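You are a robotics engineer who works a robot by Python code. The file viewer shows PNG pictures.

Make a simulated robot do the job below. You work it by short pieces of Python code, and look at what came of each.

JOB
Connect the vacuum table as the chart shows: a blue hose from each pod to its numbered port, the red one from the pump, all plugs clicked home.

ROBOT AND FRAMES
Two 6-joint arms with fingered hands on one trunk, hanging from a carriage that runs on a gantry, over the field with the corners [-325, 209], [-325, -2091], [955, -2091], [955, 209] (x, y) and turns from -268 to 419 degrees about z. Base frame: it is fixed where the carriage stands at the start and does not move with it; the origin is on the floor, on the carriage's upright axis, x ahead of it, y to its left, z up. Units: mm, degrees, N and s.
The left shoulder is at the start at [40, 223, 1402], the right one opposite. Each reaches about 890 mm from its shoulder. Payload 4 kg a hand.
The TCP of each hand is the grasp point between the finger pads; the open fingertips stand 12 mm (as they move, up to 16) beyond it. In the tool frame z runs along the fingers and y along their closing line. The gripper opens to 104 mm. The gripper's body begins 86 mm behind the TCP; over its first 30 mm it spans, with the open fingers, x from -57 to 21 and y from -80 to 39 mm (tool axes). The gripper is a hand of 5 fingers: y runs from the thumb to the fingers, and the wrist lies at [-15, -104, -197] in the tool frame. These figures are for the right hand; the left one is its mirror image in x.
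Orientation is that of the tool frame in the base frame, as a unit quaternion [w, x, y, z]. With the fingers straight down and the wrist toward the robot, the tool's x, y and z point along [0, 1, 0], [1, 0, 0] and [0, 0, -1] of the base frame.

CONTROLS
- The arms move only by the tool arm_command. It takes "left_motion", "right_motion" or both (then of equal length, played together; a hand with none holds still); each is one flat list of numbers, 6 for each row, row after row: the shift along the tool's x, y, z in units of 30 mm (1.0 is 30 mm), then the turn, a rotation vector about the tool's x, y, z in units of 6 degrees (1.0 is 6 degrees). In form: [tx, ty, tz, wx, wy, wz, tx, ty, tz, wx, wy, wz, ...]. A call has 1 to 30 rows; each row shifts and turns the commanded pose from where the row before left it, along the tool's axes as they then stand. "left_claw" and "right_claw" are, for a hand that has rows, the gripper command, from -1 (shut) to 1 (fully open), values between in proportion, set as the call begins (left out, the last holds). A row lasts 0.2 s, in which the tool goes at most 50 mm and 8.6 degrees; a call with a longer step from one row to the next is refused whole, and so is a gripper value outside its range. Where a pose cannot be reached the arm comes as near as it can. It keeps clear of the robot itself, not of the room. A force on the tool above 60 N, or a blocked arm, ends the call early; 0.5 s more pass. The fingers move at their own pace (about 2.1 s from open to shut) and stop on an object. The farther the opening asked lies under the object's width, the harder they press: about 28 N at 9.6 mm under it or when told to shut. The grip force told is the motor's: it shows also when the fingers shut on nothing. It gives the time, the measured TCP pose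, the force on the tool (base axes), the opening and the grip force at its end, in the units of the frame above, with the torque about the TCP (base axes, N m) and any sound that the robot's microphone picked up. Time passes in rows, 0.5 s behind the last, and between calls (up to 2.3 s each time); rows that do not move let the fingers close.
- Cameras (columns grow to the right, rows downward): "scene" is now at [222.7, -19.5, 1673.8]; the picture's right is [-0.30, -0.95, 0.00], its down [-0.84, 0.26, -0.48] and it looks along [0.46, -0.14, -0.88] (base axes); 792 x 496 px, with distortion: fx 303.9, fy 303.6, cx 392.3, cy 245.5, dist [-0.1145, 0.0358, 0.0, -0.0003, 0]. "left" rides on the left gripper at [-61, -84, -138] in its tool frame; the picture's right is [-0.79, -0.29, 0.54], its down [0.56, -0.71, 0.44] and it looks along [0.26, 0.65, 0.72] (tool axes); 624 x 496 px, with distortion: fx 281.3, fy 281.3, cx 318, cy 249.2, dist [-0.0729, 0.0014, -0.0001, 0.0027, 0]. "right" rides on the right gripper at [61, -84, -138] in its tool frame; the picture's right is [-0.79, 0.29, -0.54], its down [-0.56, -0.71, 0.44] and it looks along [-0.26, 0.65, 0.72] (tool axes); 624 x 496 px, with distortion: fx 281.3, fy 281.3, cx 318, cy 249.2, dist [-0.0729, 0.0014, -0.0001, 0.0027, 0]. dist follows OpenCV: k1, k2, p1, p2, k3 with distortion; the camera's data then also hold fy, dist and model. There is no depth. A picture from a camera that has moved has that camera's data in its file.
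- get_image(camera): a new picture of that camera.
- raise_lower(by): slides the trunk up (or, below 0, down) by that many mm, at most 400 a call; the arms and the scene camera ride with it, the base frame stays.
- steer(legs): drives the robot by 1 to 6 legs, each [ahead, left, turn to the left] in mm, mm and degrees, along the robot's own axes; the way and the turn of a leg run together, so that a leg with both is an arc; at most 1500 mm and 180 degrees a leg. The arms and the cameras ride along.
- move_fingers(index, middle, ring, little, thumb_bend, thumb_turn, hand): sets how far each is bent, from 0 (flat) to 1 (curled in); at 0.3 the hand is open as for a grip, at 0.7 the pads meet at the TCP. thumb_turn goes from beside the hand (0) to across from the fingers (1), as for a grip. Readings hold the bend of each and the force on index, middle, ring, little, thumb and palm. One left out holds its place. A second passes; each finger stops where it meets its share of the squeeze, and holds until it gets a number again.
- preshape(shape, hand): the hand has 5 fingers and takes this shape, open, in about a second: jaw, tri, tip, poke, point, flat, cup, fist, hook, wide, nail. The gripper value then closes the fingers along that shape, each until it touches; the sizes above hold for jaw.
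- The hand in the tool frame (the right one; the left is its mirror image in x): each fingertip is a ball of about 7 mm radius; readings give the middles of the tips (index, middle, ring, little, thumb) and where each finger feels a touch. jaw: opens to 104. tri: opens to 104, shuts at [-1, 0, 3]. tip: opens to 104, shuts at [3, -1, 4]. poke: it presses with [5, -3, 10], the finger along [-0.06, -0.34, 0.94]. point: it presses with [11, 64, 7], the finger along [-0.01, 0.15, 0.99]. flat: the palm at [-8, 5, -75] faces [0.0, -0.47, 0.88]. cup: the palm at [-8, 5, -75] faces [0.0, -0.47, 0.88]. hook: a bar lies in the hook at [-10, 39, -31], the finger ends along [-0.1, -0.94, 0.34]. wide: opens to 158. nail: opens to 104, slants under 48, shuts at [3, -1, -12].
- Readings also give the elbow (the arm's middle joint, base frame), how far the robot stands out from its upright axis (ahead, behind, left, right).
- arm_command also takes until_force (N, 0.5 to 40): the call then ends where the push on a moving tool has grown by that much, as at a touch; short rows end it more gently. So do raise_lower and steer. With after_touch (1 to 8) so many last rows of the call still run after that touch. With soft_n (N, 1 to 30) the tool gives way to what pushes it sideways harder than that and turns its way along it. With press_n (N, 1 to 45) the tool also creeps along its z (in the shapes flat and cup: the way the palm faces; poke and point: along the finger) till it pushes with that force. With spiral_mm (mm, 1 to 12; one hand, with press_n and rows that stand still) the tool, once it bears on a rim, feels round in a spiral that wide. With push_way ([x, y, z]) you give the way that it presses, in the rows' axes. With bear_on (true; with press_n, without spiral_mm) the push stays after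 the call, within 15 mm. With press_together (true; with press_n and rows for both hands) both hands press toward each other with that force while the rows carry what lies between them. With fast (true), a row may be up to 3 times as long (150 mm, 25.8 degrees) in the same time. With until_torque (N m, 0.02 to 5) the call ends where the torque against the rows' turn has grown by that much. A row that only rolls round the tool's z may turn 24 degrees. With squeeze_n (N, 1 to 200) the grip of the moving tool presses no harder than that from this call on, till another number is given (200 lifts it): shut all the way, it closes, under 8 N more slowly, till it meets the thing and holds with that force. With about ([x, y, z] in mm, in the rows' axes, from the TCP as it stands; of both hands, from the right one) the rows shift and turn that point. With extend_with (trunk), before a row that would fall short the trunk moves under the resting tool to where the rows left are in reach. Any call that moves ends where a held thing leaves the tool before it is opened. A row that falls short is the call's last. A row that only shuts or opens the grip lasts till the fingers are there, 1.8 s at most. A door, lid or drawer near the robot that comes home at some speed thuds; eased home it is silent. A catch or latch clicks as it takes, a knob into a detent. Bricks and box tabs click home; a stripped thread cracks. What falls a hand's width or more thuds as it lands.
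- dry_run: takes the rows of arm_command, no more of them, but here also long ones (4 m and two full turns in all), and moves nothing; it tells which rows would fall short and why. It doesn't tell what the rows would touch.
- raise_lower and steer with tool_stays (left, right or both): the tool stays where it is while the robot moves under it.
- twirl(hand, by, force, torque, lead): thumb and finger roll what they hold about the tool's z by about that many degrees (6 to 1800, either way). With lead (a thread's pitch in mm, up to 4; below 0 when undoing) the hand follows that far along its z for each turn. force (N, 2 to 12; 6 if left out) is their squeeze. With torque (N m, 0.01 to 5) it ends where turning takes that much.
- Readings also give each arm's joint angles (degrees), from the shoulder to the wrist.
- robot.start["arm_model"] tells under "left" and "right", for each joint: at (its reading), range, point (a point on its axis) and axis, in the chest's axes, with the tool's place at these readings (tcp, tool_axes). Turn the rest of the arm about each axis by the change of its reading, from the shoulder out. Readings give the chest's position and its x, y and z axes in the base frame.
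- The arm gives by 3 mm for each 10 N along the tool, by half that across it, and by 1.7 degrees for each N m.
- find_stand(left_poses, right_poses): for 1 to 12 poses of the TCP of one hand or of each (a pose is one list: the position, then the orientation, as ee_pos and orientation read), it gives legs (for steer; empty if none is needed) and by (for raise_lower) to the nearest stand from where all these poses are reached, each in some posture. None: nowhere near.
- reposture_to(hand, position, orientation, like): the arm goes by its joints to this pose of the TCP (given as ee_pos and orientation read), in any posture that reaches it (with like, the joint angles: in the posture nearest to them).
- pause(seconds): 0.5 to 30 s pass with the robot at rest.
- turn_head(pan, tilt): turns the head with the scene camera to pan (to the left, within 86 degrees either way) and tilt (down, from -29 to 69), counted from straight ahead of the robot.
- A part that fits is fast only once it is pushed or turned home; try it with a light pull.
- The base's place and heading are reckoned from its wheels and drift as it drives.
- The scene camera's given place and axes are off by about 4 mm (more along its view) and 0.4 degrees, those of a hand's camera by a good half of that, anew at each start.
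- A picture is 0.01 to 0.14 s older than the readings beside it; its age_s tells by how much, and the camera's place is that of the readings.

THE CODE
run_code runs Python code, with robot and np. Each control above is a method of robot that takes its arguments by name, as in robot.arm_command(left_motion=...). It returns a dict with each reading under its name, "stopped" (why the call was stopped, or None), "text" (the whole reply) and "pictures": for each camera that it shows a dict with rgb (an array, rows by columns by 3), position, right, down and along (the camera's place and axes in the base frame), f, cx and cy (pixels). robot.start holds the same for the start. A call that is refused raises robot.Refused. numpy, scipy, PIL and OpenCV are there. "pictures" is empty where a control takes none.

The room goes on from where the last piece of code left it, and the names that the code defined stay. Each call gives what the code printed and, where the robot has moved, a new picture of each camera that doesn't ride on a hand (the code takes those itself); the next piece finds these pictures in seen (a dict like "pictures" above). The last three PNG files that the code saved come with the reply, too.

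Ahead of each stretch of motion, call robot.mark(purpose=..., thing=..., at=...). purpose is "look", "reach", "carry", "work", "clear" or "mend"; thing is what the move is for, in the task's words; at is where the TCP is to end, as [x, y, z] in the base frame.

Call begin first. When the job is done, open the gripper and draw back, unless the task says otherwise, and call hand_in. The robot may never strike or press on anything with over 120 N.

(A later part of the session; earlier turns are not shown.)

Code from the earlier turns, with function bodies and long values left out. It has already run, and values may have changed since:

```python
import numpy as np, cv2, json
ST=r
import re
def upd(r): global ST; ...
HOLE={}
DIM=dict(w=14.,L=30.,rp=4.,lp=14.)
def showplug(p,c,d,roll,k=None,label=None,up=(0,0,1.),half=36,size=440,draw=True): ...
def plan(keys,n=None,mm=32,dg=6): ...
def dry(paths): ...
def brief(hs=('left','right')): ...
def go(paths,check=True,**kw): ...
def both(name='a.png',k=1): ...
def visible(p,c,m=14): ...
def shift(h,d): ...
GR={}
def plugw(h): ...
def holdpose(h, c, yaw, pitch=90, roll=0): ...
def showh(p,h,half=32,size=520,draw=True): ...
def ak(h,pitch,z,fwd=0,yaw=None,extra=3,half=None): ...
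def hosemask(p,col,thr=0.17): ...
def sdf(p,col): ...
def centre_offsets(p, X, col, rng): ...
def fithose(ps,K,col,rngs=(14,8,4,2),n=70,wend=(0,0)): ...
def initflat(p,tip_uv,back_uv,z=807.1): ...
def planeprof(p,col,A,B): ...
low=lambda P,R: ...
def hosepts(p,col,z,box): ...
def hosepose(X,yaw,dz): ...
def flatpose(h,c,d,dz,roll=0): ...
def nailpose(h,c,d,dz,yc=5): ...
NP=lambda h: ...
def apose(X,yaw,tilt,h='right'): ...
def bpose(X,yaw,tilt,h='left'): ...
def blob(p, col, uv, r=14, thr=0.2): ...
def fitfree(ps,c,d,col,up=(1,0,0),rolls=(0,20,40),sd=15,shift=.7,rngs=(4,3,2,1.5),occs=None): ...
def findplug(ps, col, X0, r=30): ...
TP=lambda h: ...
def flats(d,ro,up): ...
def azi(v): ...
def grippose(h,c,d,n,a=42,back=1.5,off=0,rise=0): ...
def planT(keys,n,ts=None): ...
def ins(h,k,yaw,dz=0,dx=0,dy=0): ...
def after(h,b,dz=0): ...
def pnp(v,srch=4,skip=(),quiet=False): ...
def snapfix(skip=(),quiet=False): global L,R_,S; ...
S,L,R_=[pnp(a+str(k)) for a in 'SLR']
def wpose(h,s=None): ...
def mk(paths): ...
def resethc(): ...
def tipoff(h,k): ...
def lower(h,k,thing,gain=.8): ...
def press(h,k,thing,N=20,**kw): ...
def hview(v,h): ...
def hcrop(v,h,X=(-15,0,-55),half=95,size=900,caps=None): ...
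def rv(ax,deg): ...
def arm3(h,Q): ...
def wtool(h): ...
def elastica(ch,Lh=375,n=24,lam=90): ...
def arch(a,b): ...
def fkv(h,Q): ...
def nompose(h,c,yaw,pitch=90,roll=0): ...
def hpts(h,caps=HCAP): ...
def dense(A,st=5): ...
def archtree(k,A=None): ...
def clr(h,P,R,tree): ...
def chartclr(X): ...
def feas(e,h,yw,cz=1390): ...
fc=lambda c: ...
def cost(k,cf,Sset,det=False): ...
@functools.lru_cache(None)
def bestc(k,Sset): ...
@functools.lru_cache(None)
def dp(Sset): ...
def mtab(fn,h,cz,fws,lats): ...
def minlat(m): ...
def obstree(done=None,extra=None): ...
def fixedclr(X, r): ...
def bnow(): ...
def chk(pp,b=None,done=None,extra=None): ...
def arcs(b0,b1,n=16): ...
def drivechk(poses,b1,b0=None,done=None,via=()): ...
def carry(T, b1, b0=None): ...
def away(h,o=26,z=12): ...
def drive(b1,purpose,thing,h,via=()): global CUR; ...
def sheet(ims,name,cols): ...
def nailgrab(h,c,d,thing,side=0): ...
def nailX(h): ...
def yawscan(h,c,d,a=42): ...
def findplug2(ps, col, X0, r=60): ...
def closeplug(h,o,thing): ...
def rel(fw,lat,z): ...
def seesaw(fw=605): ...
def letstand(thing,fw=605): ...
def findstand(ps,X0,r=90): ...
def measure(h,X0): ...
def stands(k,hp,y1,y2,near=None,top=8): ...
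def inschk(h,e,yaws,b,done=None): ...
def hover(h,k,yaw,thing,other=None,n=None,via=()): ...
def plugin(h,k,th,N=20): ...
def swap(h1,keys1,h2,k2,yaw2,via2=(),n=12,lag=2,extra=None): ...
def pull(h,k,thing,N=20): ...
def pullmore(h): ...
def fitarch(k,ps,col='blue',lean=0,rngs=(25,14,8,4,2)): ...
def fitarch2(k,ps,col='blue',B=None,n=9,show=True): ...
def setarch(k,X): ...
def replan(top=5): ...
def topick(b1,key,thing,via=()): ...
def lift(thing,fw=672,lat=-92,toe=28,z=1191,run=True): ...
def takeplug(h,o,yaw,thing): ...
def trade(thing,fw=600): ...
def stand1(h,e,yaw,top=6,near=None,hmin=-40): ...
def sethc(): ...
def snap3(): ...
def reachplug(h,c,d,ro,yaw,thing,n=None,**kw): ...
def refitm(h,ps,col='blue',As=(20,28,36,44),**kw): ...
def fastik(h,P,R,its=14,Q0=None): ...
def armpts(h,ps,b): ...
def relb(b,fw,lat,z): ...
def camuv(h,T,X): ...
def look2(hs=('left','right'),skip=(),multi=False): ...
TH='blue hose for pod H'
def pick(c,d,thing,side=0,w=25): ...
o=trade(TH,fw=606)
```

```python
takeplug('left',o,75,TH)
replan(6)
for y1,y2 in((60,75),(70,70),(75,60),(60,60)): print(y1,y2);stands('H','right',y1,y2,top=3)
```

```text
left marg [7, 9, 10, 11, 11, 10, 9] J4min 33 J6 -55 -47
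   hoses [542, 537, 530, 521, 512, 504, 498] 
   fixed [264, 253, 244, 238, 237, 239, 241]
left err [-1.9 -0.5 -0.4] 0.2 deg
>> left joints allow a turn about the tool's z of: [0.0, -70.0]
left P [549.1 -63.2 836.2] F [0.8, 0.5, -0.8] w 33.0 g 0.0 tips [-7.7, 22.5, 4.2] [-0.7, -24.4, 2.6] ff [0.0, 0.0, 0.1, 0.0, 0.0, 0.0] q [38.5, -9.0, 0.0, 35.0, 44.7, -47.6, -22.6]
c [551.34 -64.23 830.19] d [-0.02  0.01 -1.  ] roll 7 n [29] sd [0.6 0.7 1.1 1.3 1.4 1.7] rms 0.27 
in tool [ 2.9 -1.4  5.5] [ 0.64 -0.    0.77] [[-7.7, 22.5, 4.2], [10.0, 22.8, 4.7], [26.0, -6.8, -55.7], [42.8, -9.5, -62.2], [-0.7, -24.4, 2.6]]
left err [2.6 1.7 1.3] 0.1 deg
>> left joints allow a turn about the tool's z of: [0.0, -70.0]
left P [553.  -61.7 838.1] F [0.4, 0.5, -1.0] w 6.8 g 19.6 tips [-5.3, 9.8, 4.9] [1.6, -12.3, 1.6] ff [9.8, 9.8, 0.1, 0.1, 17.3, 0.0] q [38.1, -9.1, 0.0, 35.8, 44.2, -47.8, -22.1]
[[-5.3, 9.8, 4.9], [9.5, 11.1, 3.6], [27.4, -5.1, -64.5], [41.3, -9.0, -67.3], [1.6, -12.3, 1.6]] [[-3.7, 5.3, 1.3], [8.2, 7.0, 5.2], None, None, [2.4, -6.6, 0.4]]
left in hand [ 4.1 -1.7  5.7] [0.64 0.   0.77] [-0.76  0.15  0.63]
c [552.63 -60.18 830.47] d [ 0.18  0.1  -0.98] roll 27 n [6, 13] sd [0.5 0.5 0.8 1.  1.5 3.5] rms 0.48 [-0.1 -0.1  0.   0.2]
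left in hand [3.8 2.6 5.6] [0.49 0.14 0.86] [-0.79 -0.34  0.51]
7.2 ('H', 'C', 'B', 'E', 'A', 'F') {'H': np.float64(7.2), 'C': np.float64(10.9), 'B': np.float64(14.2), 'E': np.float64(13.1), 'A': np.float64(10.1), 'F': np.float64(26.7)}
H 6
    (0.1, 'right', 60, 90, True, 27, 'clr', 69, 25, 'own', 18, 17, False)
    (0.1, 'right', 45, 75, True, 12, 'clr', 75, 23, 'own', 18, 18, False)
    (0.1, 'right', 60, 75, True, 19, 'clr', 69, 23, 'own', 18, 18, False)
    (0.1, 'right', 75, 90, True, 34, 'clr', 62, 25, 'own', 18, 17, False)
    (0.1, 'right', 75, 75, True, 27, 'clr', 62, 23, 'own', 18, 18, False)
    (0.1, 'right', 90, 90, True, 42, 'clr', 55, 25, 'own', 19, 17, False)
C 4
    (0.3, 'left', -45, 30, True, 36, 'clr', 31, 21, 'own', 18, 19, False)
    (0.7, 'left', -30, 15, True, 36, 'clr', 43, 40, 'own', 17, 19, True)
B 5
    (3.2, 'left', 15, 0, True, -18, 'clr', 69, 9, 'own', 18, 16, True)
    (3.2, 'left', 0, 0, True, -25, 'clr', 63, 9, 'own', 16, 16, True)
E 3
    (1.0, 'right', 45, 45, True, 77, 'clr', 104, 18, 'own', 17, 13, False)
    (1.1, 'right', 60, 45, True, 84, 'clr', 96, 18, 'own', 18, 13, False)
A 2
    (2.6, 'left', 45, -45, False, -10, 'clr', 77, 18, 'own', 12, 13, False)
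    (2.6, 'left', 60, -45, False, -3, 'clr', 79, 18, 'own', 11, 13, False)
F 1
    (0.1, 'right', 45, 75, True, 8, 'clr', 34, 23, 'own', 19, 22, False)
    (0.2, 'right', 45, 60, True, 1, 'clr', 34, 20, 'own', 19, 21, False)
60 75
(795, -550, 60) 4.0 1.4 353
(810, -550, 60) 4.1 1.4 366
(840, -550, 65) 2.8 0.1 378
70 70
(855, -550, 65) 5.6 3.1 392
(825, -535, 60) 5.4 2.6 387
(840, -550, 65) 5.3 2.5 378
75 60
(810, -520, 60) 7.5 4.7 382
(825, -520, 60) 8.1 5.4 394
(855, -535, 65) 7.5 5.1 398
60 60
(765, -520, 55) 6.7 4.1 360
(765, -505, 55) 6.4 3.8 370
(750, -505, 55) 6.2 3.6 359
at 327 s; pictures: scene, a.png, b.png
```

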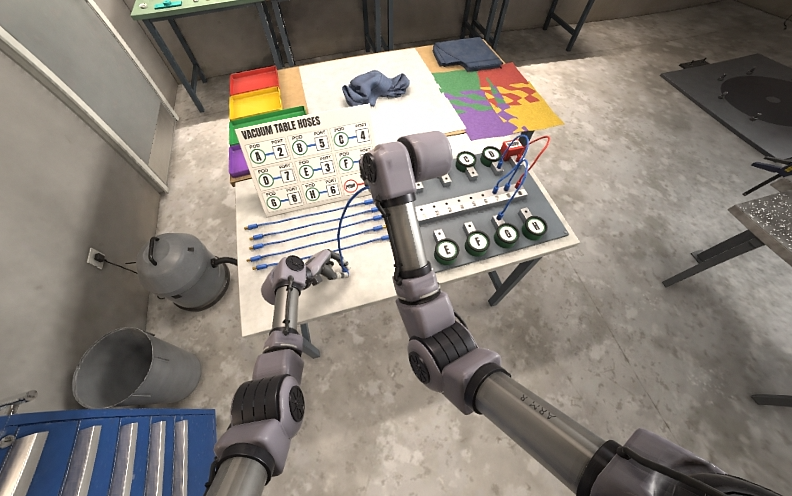

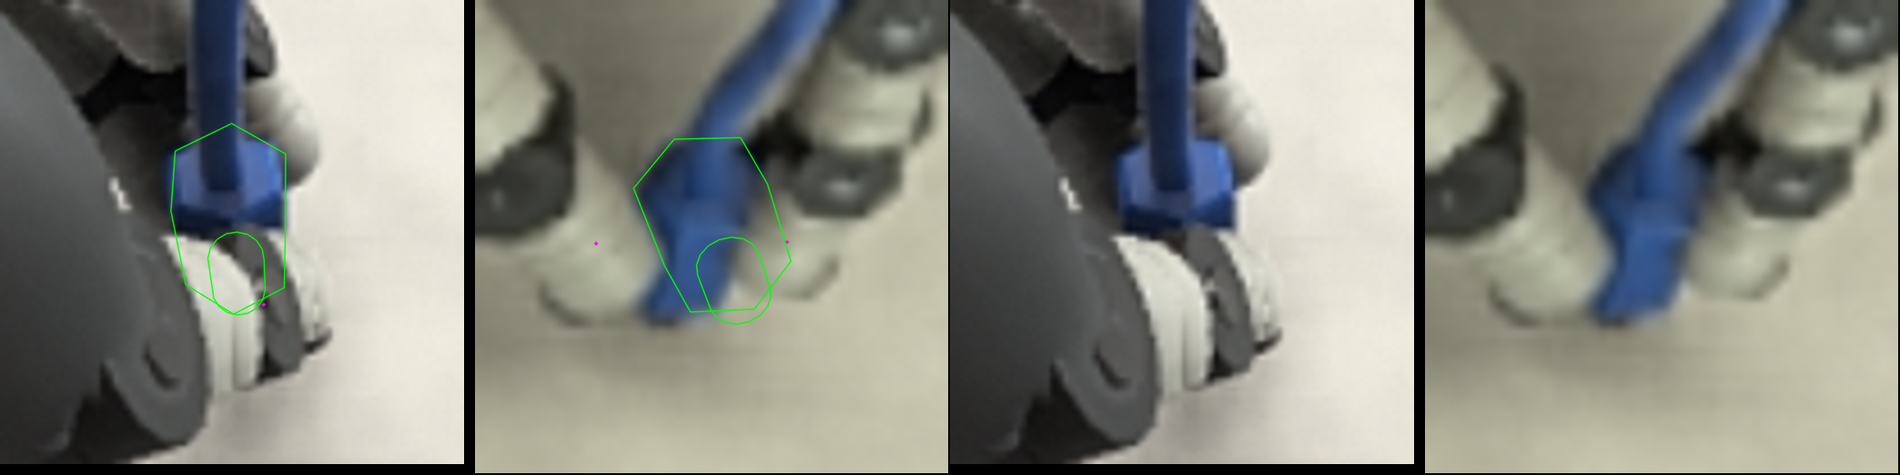

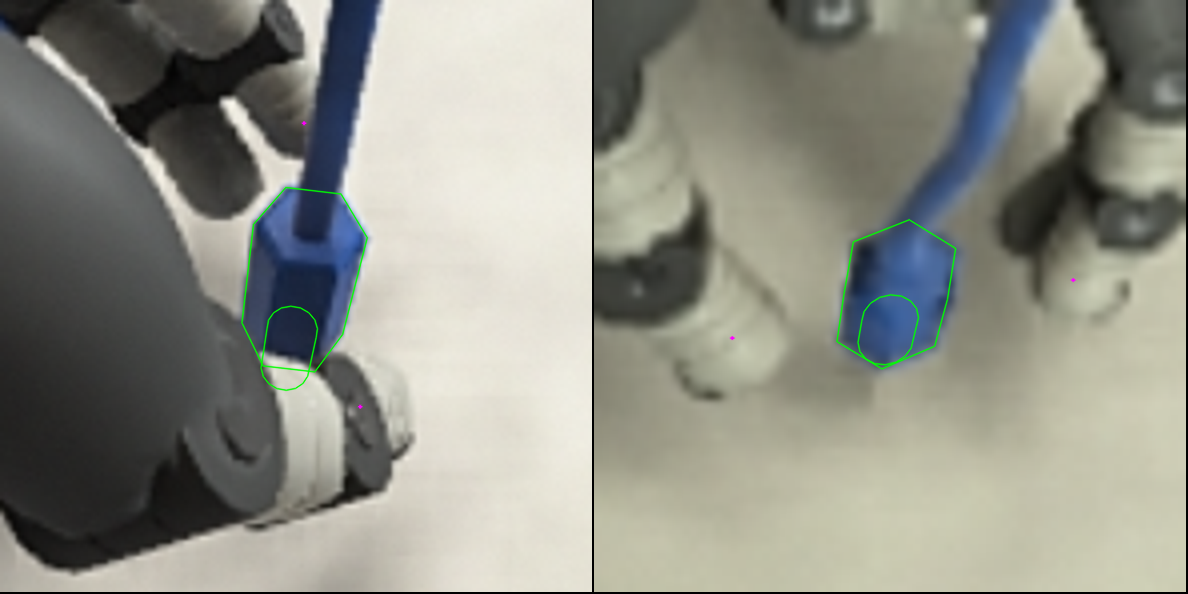

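```python
def setd(h,c,d): GR[h]['c']=np.array(c,float);GR[h]['d']=np.array(d)/np.linalg.norm(d);GR[h]['u']=np.array([0,1.,0])
setd('left',(3.3,.5,5.5),(.54,-.09,.83))
b1=(815,-525,61,1390)
inschk('left','6',range(50,76,5),b1);inschk('right','H',range(55,81,5),b1)
TLd=holdpose('left',(1030,92,935),60);TRd=holdpose('right',(1190,-70,945),62,85,6)
print(camuv('right',TRd,HOLE['6']+[0,0,30]),camuv('left',TLd,(1190,-70,945)))
TL,TR=carry(TLd,b1),carry(TRd,b1)
pp=plan({'left':[shift('left',[-3,2,30]),TL],'right':[TR]},n=10);chk(pp);drivechk({'left':TL,'right':TR},b1);print(dry(pp),TL[0],TR[0])
```

```text
left 6 [(50, 'm10', 'J4 43', 'h16', 'f77'), (55, 'm8', 'J4 48', 'h16', 'f79'), (60, 'm5', 'J4 52', 'h17', 'f82'), (65, 'm3', 'J4 54', 'h18', 'f85'), (70, 'm1', 'J4 56', 'h18', 'f88'), (75, 'm0', 'J4 56', 'h19', 'f90')]
right H [(55, 'm0', 'J4 67', 'h69', 'f10'), (60, 'm1', 'J4 66', 'h67', 'f10'), (65, 'm3', 'J4 64', 'h65', 'f9'), (70, 'm6', 'J4 61', 'h63', 'f9'), (75, 'm8', 'J4 57', 'h62', 'f9'), (80, 'm10', 'J4 52', 'h60', 'f9')]
(167, 254, 'dist', 348) (654, 278, 'dist', 282)
left marg [8, 7, 6, 5, 4, 4, 4, 6, 7, 8] J4min 39 J6 -58 -49
   hoses [498, 499, 502, 510, 523, 540, 560, 580, 597, 609] 
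   fixed [243, 247, 251, 256, 261, 266, 269, 271, 272, 271]
right marg [0, 0, -1, -1, -1, -1, -1, 0, 0, 1] J4min 90 J6 -88 -58
   hoses [416, 408, 397, 386, 376, 364, 353, 345, 339, 336] 
   fixed [300, 287, 271, 253, 235, 215, 191, 171, 156, 147]
   hands [163, 163, 162, 162, 157, 153, 157, 169, 184, 196]
drive x max 815 y max -525
left drive hoses [609, 567, 526, 484, 443, 401, 360, 320, 281, 242, 204, 161, 117, 74] 
   fixed [271, 253, 235, 219, 205, 193, 181, 161, 147, 132, 126, 122, 123, 119]
right drive hoses [336, 296, 257, 218, 180, 142, 105, 71, 45, 24, 8, 18, 53, 91] 
   fixed [147, 125, 112, 96, 88, 88, 88, 88, 88, 90, 88, 88, 88, 88]
(False, ["right hand would fall short: row 4, 5, 6 (row 4: the arm would meet the robot's body; short by 10.0 mm and 2.0 degrees; another posture of the arm reaches the last pose; with extend_with the robot looks for a place from which the rows are in reach)"]) [446.58 -37.49 941.34] [665.54 -99.46 954.07]
at 327 s; pictures: scene
```

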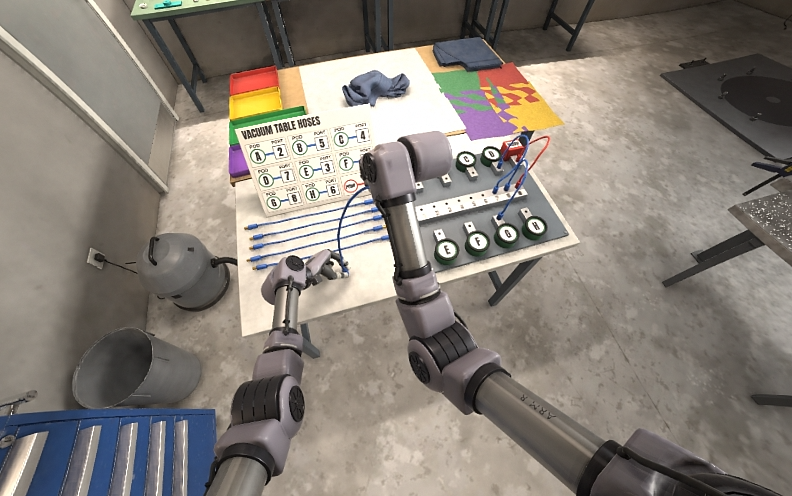

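```python
TLd=holdpose('left',(1038,88,935),60);TRd=holdpose('right',(1215,-72,1025),72,80,3)
print(camuv('right',TRd,HOLE['6']+[0,0,30]),camuv('left',TLd,(1215,-72,1025)))
TL,TR=carry(TLd,b1),carry(TRd,b1)
pp=plan({'left':[shift('left',[-5,2,30]),TL],'right':[TR]},n=9);chk(pp);drivechk({'left':TL,'right':TR},b1);print(dry(pp),TL[0],TR[0])
```

```text
(177, 270, 'dist', 413) (708, 168, 'dist', 267)
left marg [8, 7, 6, 4, 4, 4, 5, 6, 7] J4min 39 J6 -57 -49
   hoses [498, 501, 506, 517, 532, 552, 571, 588, 600] 
   fixed [243, 247, 252, 257, 263, 267, 270, 271, 271]
right marg [1, 1, 2, 2, 3, 4, 5, 6, 6] J4min 90 J6 -88 -78
   hoses [417, 408, 398, 387, 376, 366, 355, 347, 341] 
   fixed [302, 293, 281, 267, 254, 241, 229, 220, 212]
   hands [166, 170, 174, 178, 179, 189, 202, 213, 222]
drive x max 815 y max -525
left drive hoses [600, 559, 517, 475, 434, 393, 352, 312, 272, 233, 195, 153, 109, 66] 
   fixed [271, 252, 235, 220, 206, 194, 176, 155, 142, 133, 128, 125, 124, 122]
right drive hoses [341, 304, 267, 229, 192, 155, 119, 86, 62, 49, 34, 42, 67, 102] 
   fixed [212, 193, 178, 170, 168, 168, 169, 168, 169, 168, 168, 168, 168, 168]
(True, ['every row is in reach']) [455.51 -36.97 941.34] [ 687.74  -88.52 1034.07]
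at 327 s; pictures: scene
```

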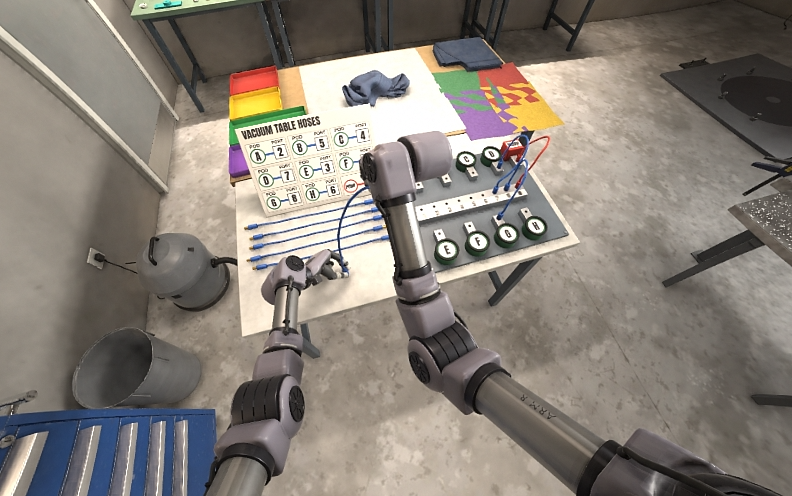

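```python
robot.mark(purpose='carry',thing=TH,at=TL[0].round(0).tolist())
r=go(pp,check=False);drive(b1,'carry',TH,'left');look2(['left'],multi=True)
```

```text
left err [-2.3 -1.4 -2. ] 0.3 deg
right err [-1.4 -0.9  0.3] 0.4 deg
>> left joints allow a turn about the tool's z of: [60.0, -110.0]
>> right joints allow a turn about the tool's z of: [10.0, -110.0]
left P [453.2 -38.4 939.3] F [-0.2, 0.5, -0.3] w 7.2 g 19.2 tips [-6.0, 7.0, 3.4] [0.2, -12.3, 2.1] ff [9.1, 9.9, 0.1, 0.0, 16.5, 0.1] q [24.2, -6.5, 0.0, 76.3, 24.6, -57.0, 4.3]
right P [ 686.3  -89.4 1034.4] F [-1.0, 0.3, -0.5] w 6.4 g 27.7 tips [5.8, 7.9, 3.4] [-0.4, -11.5, 2.9] ff [13.4, 15.3, 0.1, 0.0, 24.5, 0.1] q [20.0, -5.2, 0.0, 101.6, 24.2, -78.5, -1.4]
[ 814.6 -524.1   61.6 1391.1]
S109 n [-0.02  0.02 -0.11 -0.01 -0.02 -0.03] {'3': 0.1, '4': 0.1, '5': 0.2, '6': 0.0, 'C': 0.0, 'H': 0.0}
L109 n [-1.05 -0.61  0.04  0.01  0.05 -0.09] {'4': 1.9, '6': 0.4, 'B': 0.2, 'H': 0.1}
R109 n [-0.09 -1.1   0.31 -0.11 -0.11 -0.03] {'1': 0.1, '2': 0.1, '3': 0.0, '4': 0.1, '5': 0.1, '6': 0.1, 'A': 0.2, 'C': 0.2, 'F': 0.2, 'H': 0.1}
20 0 [ 4.6 -0.3  6. ] [ 0.54 -0.08  0.84] 24 19.0
20 30 [5.5 0.3 5.8] [ 0.5  -0.09  0.86] 32 19.3
28 0 [5.4 0.3 5.8] [ 0.5  -0.09  0.86] -26 19.9
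28 30 [5.3 0.2 5.7] [ 0.5  -0.09  0.86] 34 19.8
36 0 [ 3.8 -0.4  5.5] [ 0.51 -0.08  0.86] -27 18.3
36 30 [ 4.2 -0.3  5.9] [ 0.53 -0.07  0.84] 28 18.8
44 0 [5.6 0.4 6.1] [ 0.52 -0.08  0.85] -24 20.4
44 30 [5.6 0.6 5.8] [ 0.51 -0.1   0.85] 29 21.0
left in hand [5.6 0.6 5.8] [ 0.52 -0.1   0.85] [-0.37  0.87  0.32]
at 331 s; pictures: scene, a.png, b.png
```

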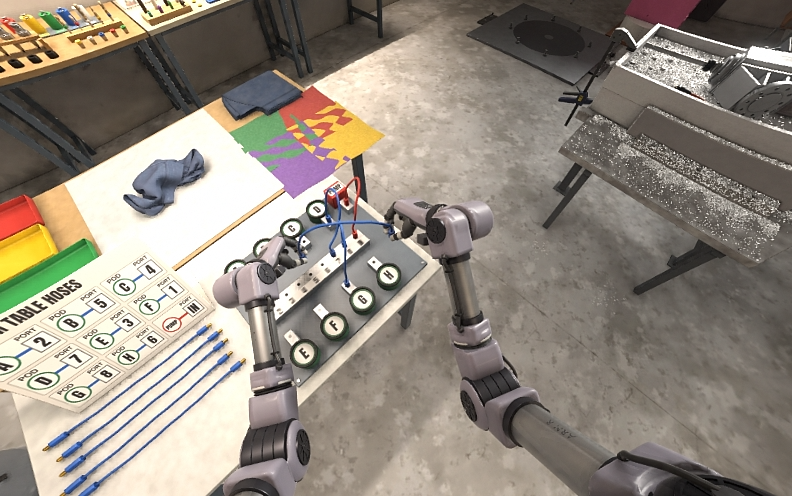

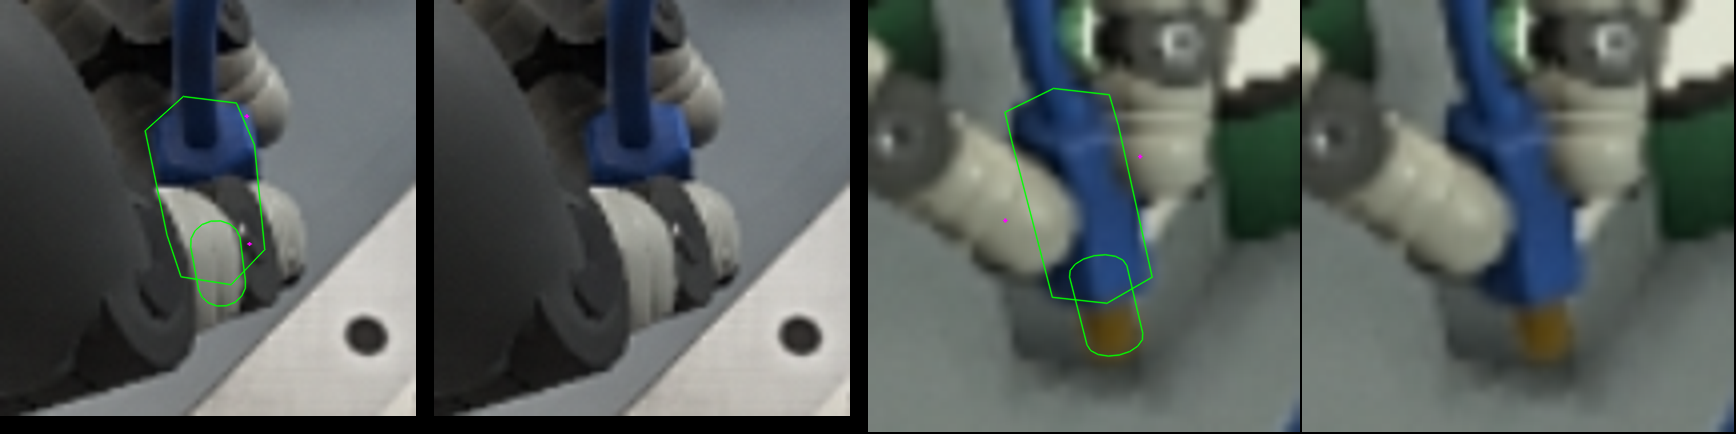

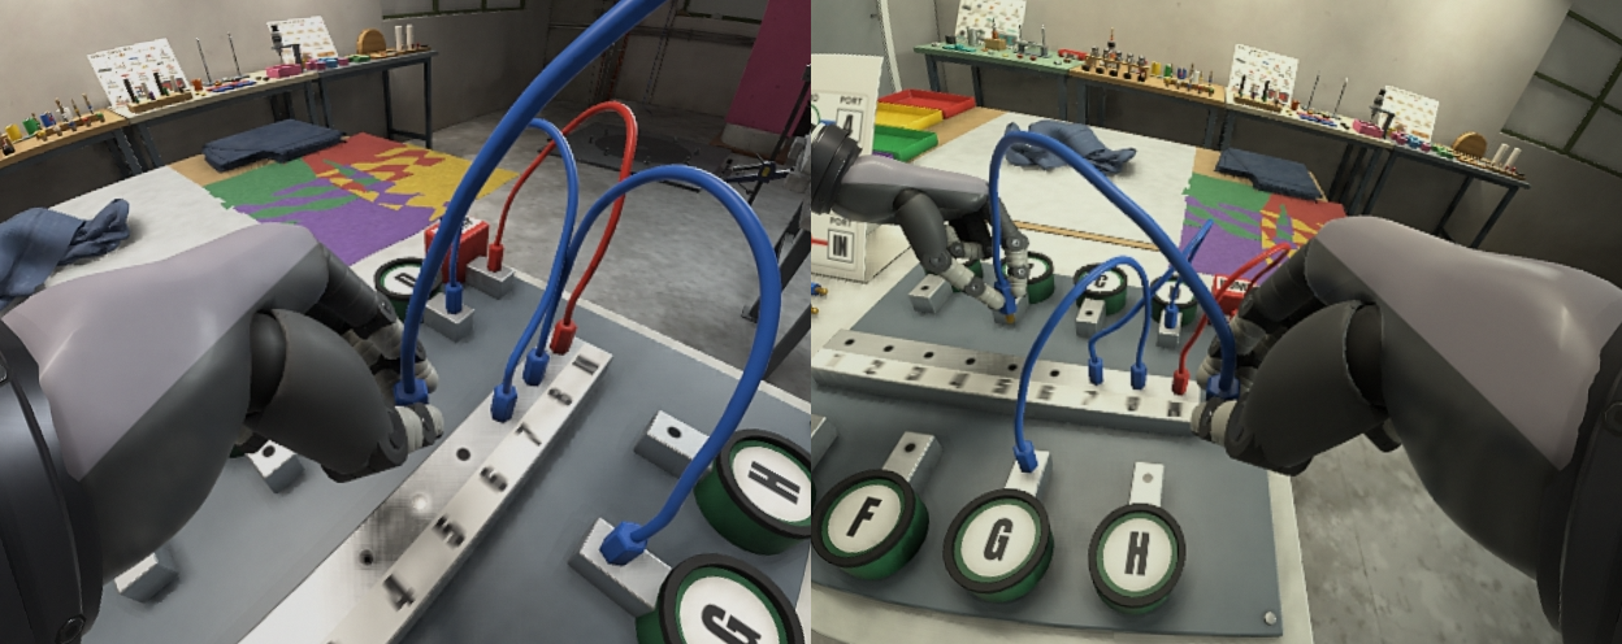

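```python
hover('left','6',60,'blue plug to port 6');
```

```text
left marg [6, 5, 5, 4, 4] J4min 60 J6 -55 -45
   hoses [67, 54, 40, 28, 22] 
   fixed [116, 110, 104, 101, 100]
left err [ 2.2 -1.8  0.2] 0.3 deg
>> left joints allow a turn about the tool's z of: [40.0, -20.0]
left P [1068.2   80.1  888.2] F [0.1, 0.0, -0.2] w 7.1 g 19.8 tips [-6.0, 7.0, 3.4] [0.2, -12.3, 2.1] ff [8.0, 10.2, 0.0, 0.0, 15.9, 0.1] q [28.0, -10.2, 0.0, 60.7, 22.6, -45.5, -1.0]
S110 n [-0.21 -0.01  0.02 -0.07  0.   -0.1 ] {'1': 0.4, '3': 5.0, '5': 0.3, 'B': 1.3, 'H': 0.4}
L110 n [-0.67 -0.34 -1.75 -0.03 -0.17 -0.21] {'4': 0.1, '5': 0.1, 'H': 0.1}
R110 n [-0.15 -0.85  0.35 -0.06 -0.11 -0.03] {'1': 0.1, '2': 0.0, '3': 0.0, '4': 0.0, '5': 0.1, 'C': 0.3, 'F': 0.2, 'H': 0.1}
c [1065.32   82.49  880.66] d [ 0.01  0.03 -1.  ] roll 5 n [0, 22] sd [0.7 1.3 1.5 1.4 0.5 3.1] rms 0.51 [ 0.  0. -0.  0.]
left in hand [5.8 0.1 5.9] [ 0.52 -0.07  0.85] [-0.44  0.83  0.34]
tip (array([ 0.4, -0.6, 12.5]), array([ 0.01,  0.03, -1.  ]))
at 333 s; pictures: scene, a.png, b.png
```

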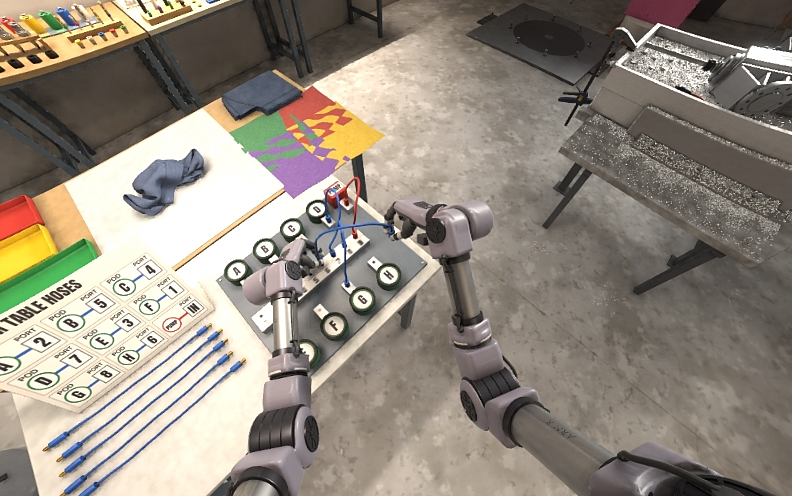

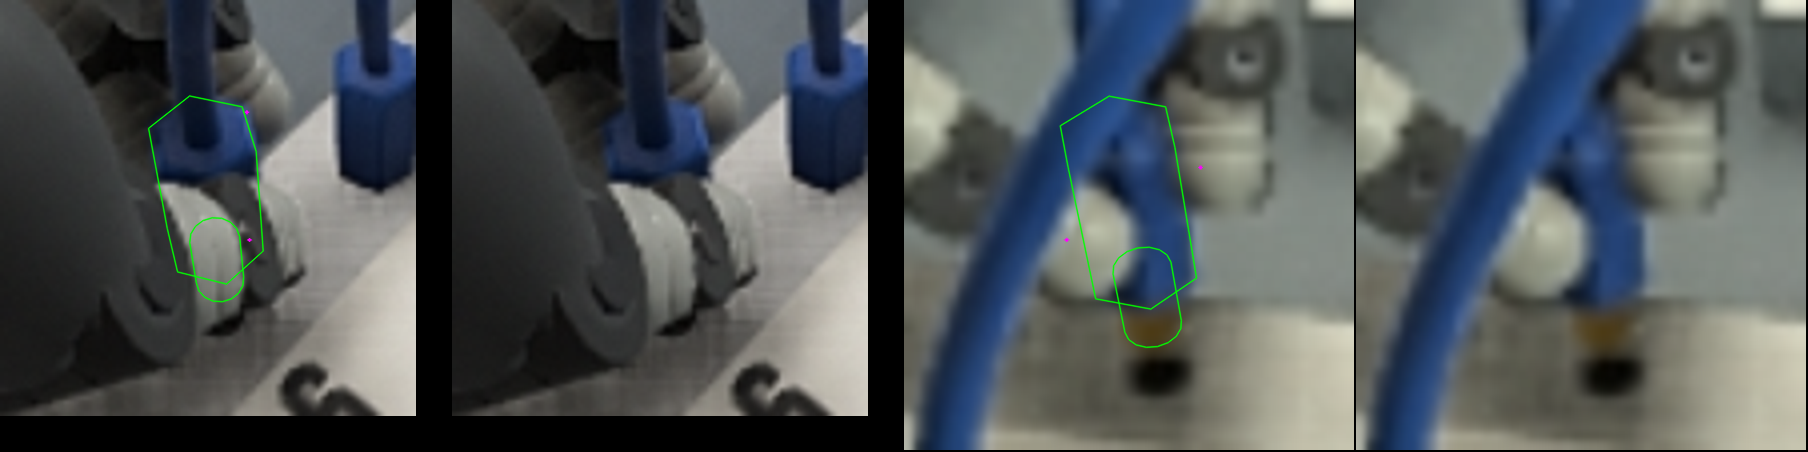

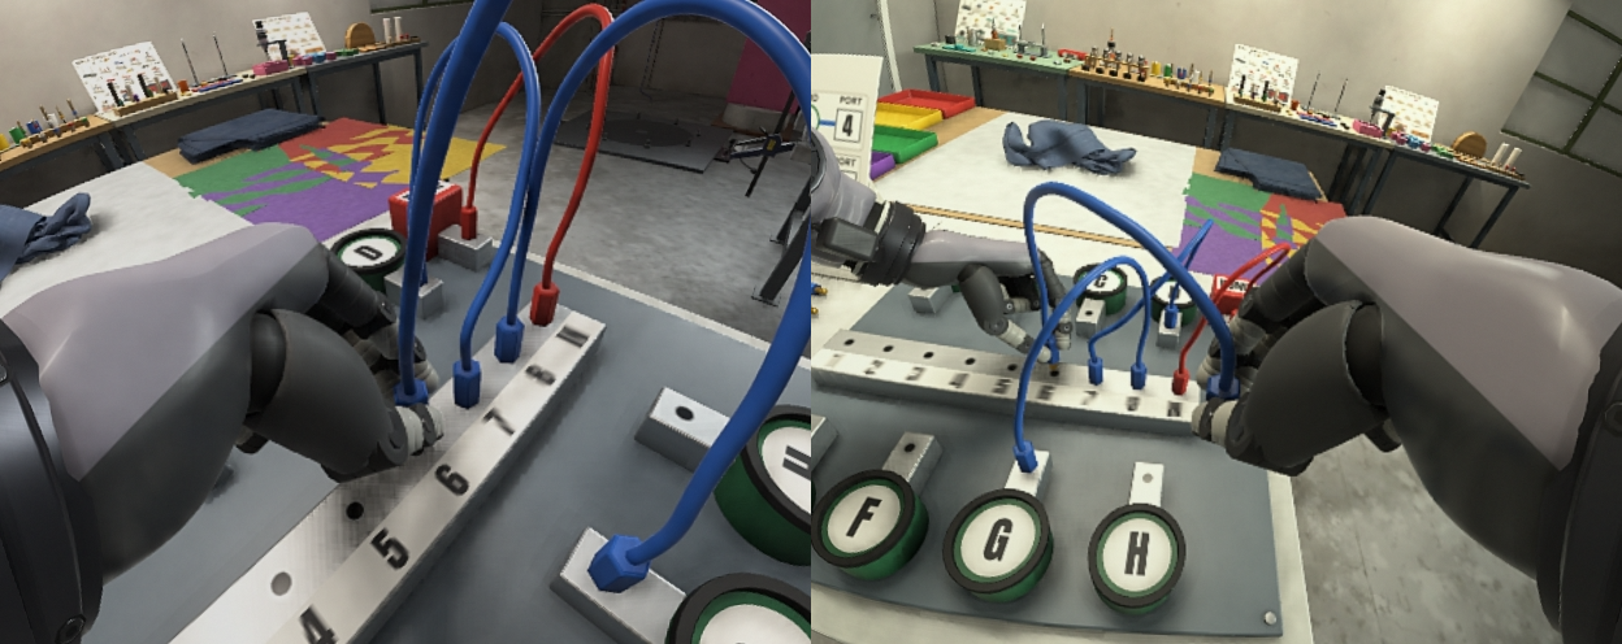

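```python
plugin('left','6','the blue plug in port 6')
```

```text
STOPPED: stopped in row 7 (left hand): the force on the tool changed by as much as was asked; the commanded pose now lies on the row's line, as far along as the tool got
left err [-1.1  1.5  6.6] 0.1 deg
>> left joints allow a turn about the tool's z of: [30.0, -80.0]
>> stopped in row 7 (left hand): the force on the tool changed by as much as was asked; the commanded pose now lies on the row's line, as far along as the tool got
left P [1065.3   83.8  867.9] F [0.1, 0.7, 0.6] w 6.3 g 28.1 tips [-6.1, 6.7, 2.5] [0.2, -12.3, 2.1] ff [11.2, 15.7, 0.0, 0.0, 24.3, 0.0] q [30.4, -9.3, 0.0, 53.7, 25.1, -42.8, -2.6]
tip (array([-1.1,  1.5, -8.4]), array([-0.  ,  0.01, -1.  ]))
left P [1066.9   85.8  863.9] F [0.2, -6.8, 17.2] w 7.1 g 27.6 tips [-5.7, 5.7, 3.4] [-1.6, -12.4, 2.1] ff [12.7, 13.8, 0.1, 0.1, 29.4, 0.1] q [31.0, -9.1, 0.0, 52.0, 26.4, -41.5, -3.6]
tip (array([  0.7,   3.4, -12.4]), array([ 0.01,  0.01, -1.  ]))
at 336 s; pictures: scene, a.png
```

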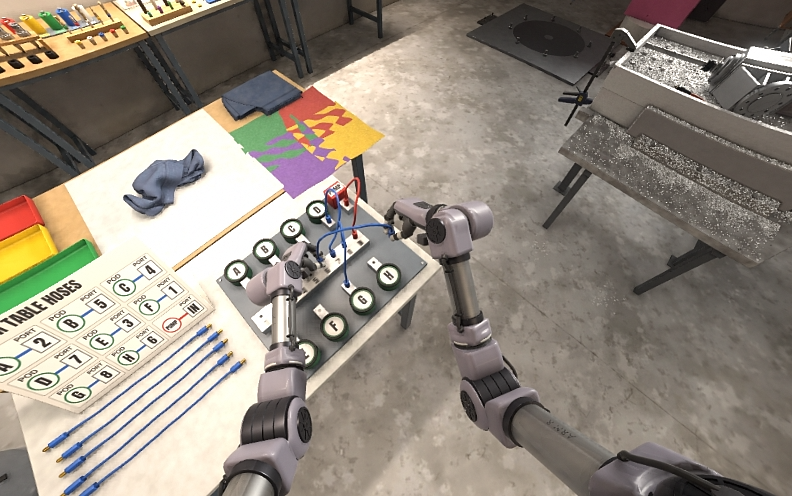

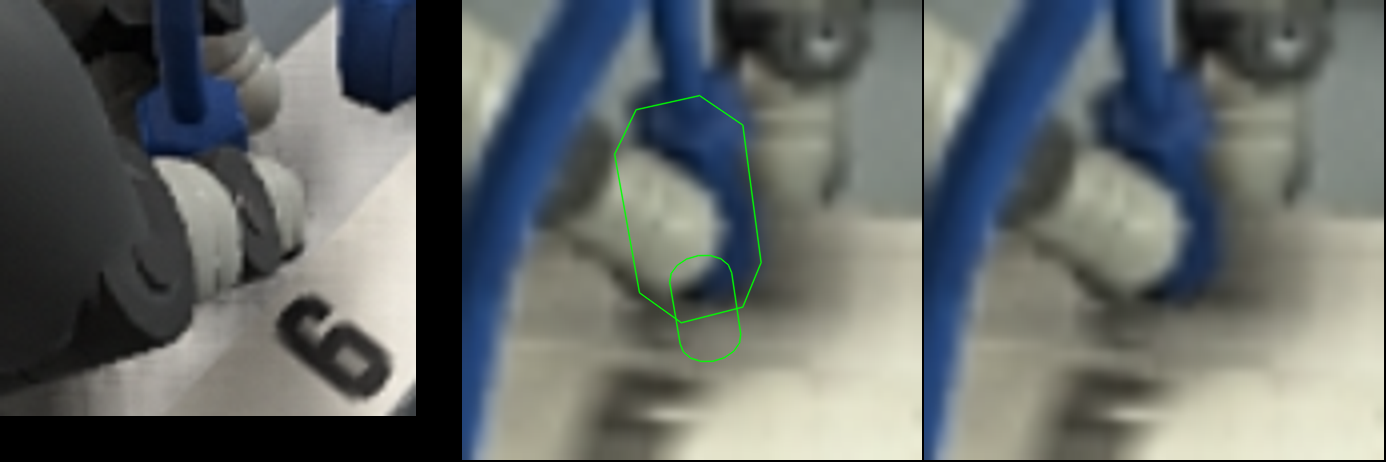

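```python
import inspect
print({k:v for k,v in ST.items() if k.startswith('left_') and k!='left_joint'})
print(tipoff('left','6'))
snap3()
X=HOLE['6']+[0,0,14.2];dn=np.array([0,0,-1.])
sheet([showplug(p,X,dn,0,up=(1,0,0),size=480,half=32,draw=dr) for p,dr in((L,False),(R_,True),(R_,False)) if visible(p,X,5)],'a.png',3)
```

```text
{'left_ee_pos': [1068.0, 85.8, 863.3], 'left_orientation': [0.274, 0.258, 0.926, -0.035], 'left_contact_force': [0.2, -6.8, 17.2], 'left_mean force': [0.21, -4.02, 13.12], 'left_moment': [-0.03, 0.0, -0.03], 'left_gripper_width': 7.1, 'left_grasp_force': 27.6, 'left_shape': 'tri', 'left_bend': [0.71, 0.7, 1.0, 1.0, 0.65, 1.0], 'left_finger forces': [12.7, 13.8, 0.1, 0.1, 29.4, 0.1], 'left_fingertips': [[-5.7, 5.7, 3.4], [9.9, 8.9, 1.4], [27.3, -4.0, -66.3], [42.5, -6.5, -71.1], [-1.6, -12.4, 2.1]], 'left_touch': [[-3.6, 2.3, 0.9], [7.5, 4.9, 5.3], None, None, [0.0, -7.9, 2.0]], 'left_joint angles': [31.0, -9.1, 0.0, 52.0, 26.4, -41.5, -3.6], 'left_elbow': [781.8, -230.8, 1114.0]}
(array([  1.8,   2.9, -11.8]), array([ 0.01,  0.01, -1.  ]))
at 336 s; pictures: a.png
```

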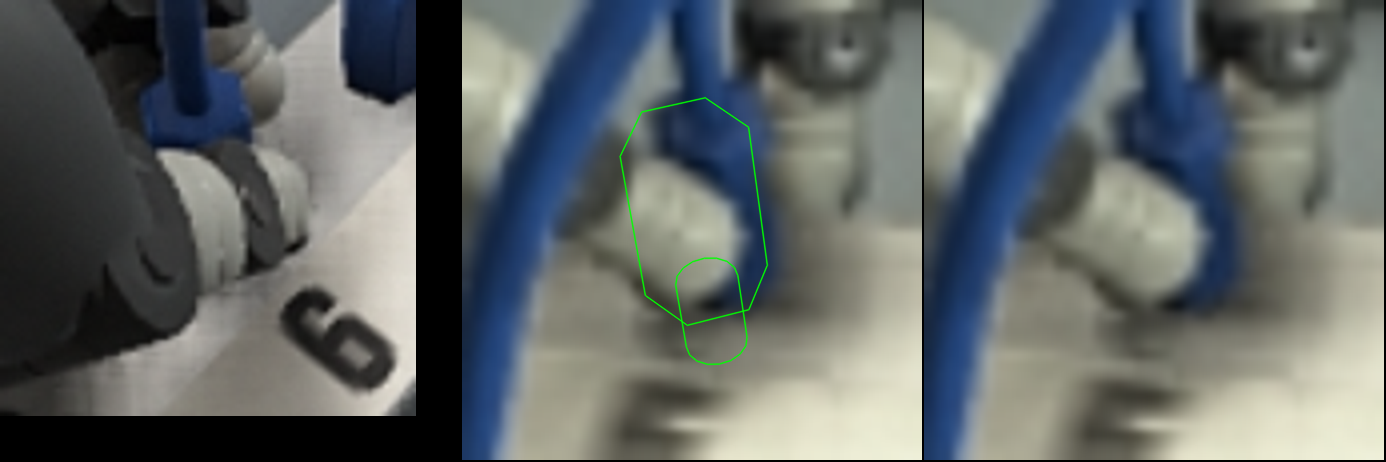

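```python
h='left';k='6';th='blue plug in port 6'
P,R=wpose(h);w=(R.T@np.array([0,0,-1.])).tolist()
sh=R.T@np.array([-0.3,-1.3,0.])/30
rows=list(np.r_[sh,0,0,0])+[0.]*18
robot.mark(purpose='work',thing='press home '+th,at=(P-[0,1,3]).round(0).tolist())
r=upd(robot.arm_command(left_motion=[float(x) for x in rows],press_n=25,push_way=w));brief([h]);print('tip',tipoff(h,k))
for l in r['text'].split('\n'):
    if not re.match(r'(left|right|time_s|trunk travel|robot x|stands out|chest|head pan)',l): print('>>',l)
```

```text
left P [1068.9   84.5  862.7] F [-1.5, -7.4, 23.5] w 7.0 g 28.1 tips [-5.9, 7.0, 3.3] [-2.8, -10.8, 2.2] ff [12.9, 14.5, 0.0, 0.0, 30.3, 0.1] q [31.0, -9.1, 0.0, 51.5, 26.8, -40.8, -4.2]
tip (array([  2.8,   2.5, -13.5]), array([ 0.01,  0.02, -1.  ]))
at 337 s; pictures: scene
```

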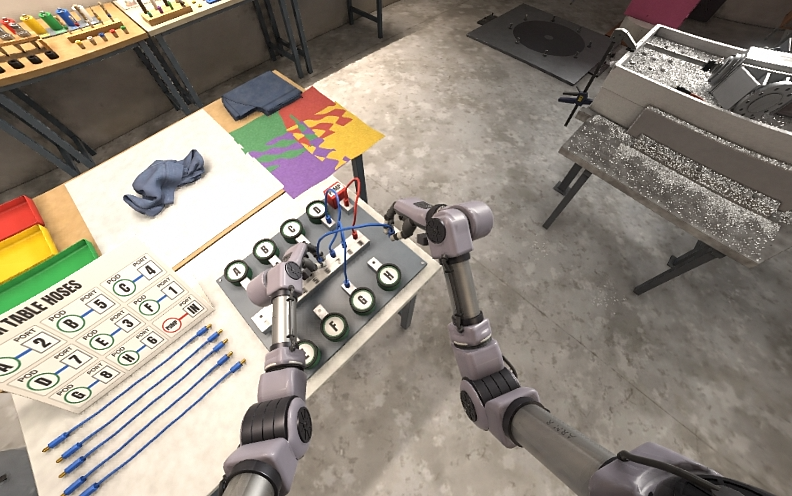

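```python
print(r['text'])
resethc();snapfix(skip=('6',),quiet=True);sethc()
X=HOLE['6']+[0,0,14.2];dn=np.array([0,0,-1.])
ims=[showplug(p,X,dn,0,up=(1,0,0),size=600,half=hf,draw=dr) for p,dr,hf in((L,False,50),(R_,True,36),(R_,False,70),(S,False,60)) if visible(p,X,5)]
sheet(ims,'a.png',2);both('b.png',1.3)
```

```text
time_s: 337.1
left_ee_pos: [1067.9, 85.0, 861.7]
left_orientation: [0.273, 0.259, 0.926, -0.032]
left_contact_force: [-1.5, -7.4, 23.5]
left_mean force: [-0.27, -6.95, 22.67]
left_moment: [0.03, -0.01, -0.02]
left_gripper_width: 7.0
left_grasp_force: 28.1
left_shape: tri
left_bend: [0.71, 0.7, 1.0, 1.0, 0.65, 1.0]
left_finger forces: [12.9, 14.5, 0.0, 0.0, 30.3, 0.1]
left_fingertips: [[-5.9, 7.0, 3.3], [9.3, 8.1, 2.2], [27.3, -4.0, -66.3], [42.5, -6.5, -71.1], [-2.8, -10.8, 2.2]]
left_touch: [[-3.7, 3.8, 1.3], [8.8, 4.3, 3.8], -, -, [-1.7, -7.0, 1.4]]
left_joint angles: [31.0, -9.1, 0.0, 51.5, 26.8, -40.8, -4.2]
left_elbow: [781.8, -230.8, 1114.0]
right_ee_pos: [1205.5, -68.2, 1034.9]
right_orientation: [-0.197, 0.119, 0.967, 0.108]
right_contact_force: [0.1, 0.4, 0.0]
right_mean force: [0.18, -0.18, -0.24]
right_moment: [-0.03, -0.01, 0.0]
right_gripper_width: 6.6
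right_grasp_force: 28.4
right_shape: tri
right_bend: [0.7, 0.69, 1.0, 1.0, 0.66, 1.0]
right_finger forces: [13.1, 15.3, 0.0, 0.1, 24.7, 0.1]
right_fingertips: [[5.8, 7.9, 3.4], [-10.2, 10.7, 3.5], [-27.7, -4.3, -66.4], [-43.0, -6.9, -70.4], [0.6, -11.8, 1.8]]
right_touch: [[4.4, 3.9, 2.0], [-8.1, 5.6, 4.8], -, -, [-1.5, -7.3, 2.5]]
right_joint angles: [20.0, -5.2, 0.0, 101.4, 24.2, -78.4, -1.5]
right_elbow: [1071.0, -451.2, 1080.3]
left joints allow a turn about the tool's z of: [20.0, -70.0]
trunk travel left (down, up): [-564.0, 236.0]
robot x, y, heading: [814.3, -522.1, 61.8]
stands out: [707.0, 94.0, 286.0, 300.0]
chest position: [814.3, -524.2, 1390.8]
chest axes: [[0.4758, 0.8796, 0.0008], [-0.8796, 0.4758, -0.0003], [-0.0006, -0.0005, 1.0]]
head pan, tilt: [-17.3, 61.4]
at 337 s; pictures: a.png, b.png
```

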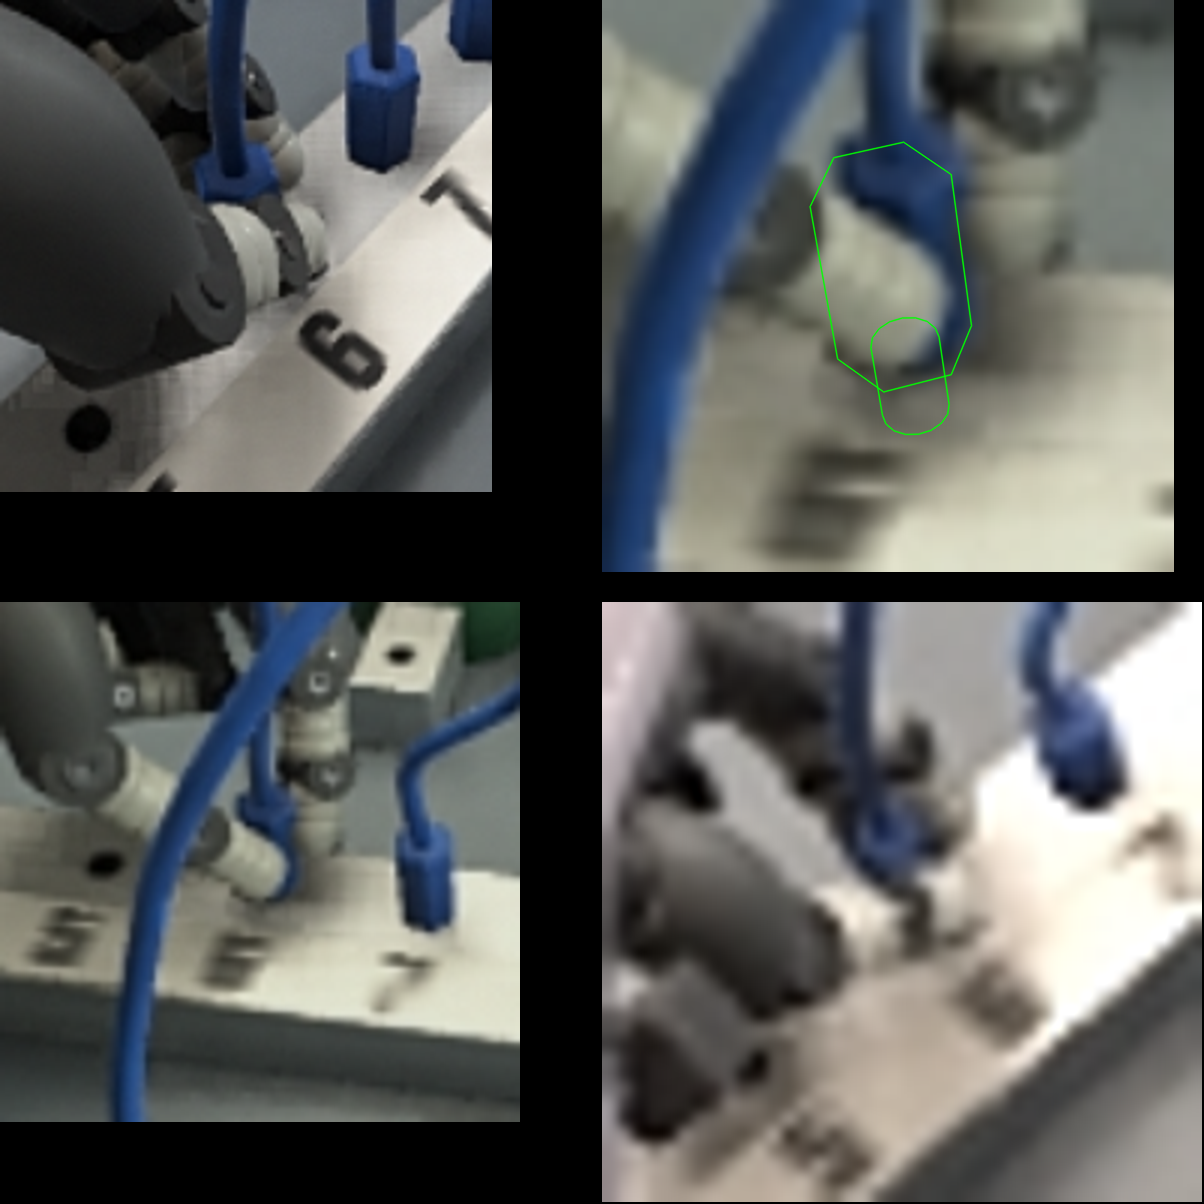

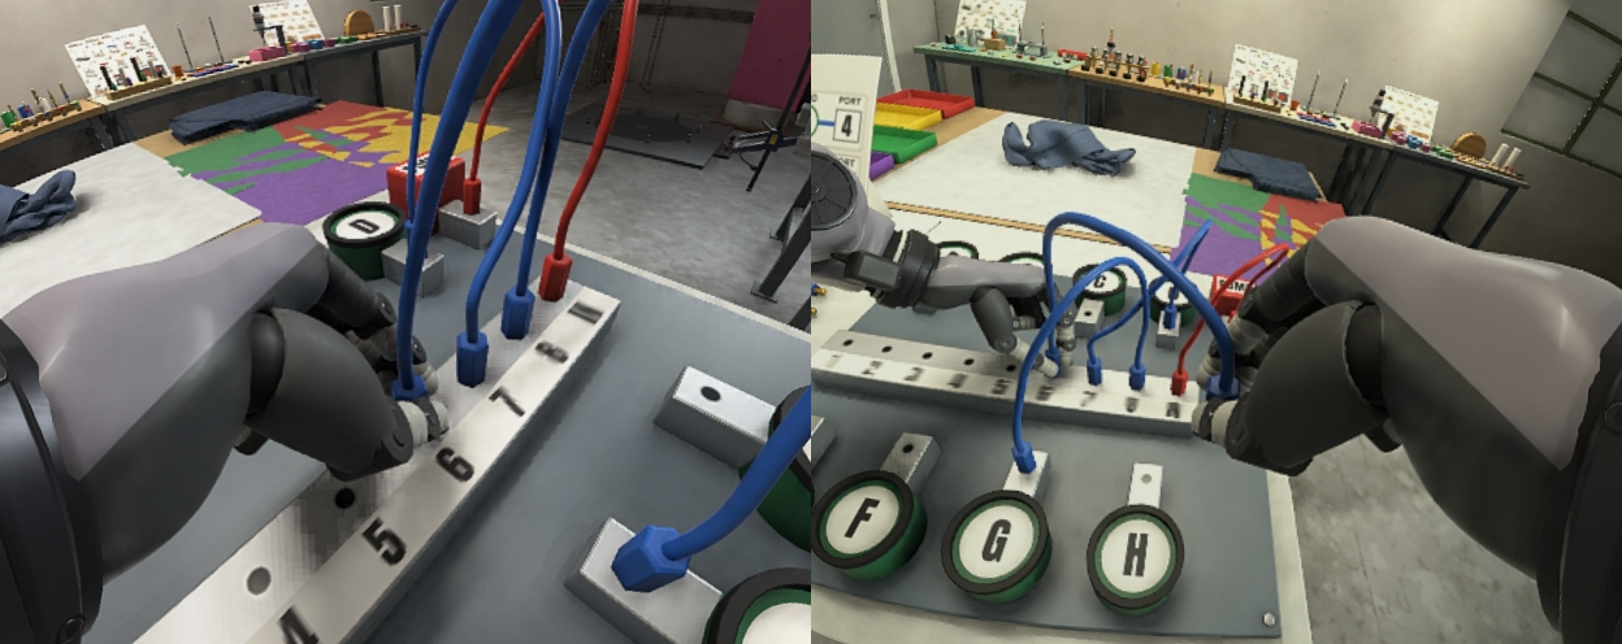

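```python
print(DIM)
ims=[]
for k in '67':
    X=HOLE[k]+[0,0,14.2]
    ims+=[showplug(p,X,dn,0,up=(1,0,0),size=460,half=30,draw=True,label=k) for p in (L,R_,S)]
sheet(ims,'a.png',3)
print(plugw('left'))
```

```text
{'w': 14.2, 'L': 28.4, 'rp': 4.1, 'lp': 13.6}
(array([1067.36,   86.63,  854.27]), array([ 0.01,  0.02, -1.  ]), array([0.89, 0.45, 0.02]))
at 337 s; pictures: a.png
```

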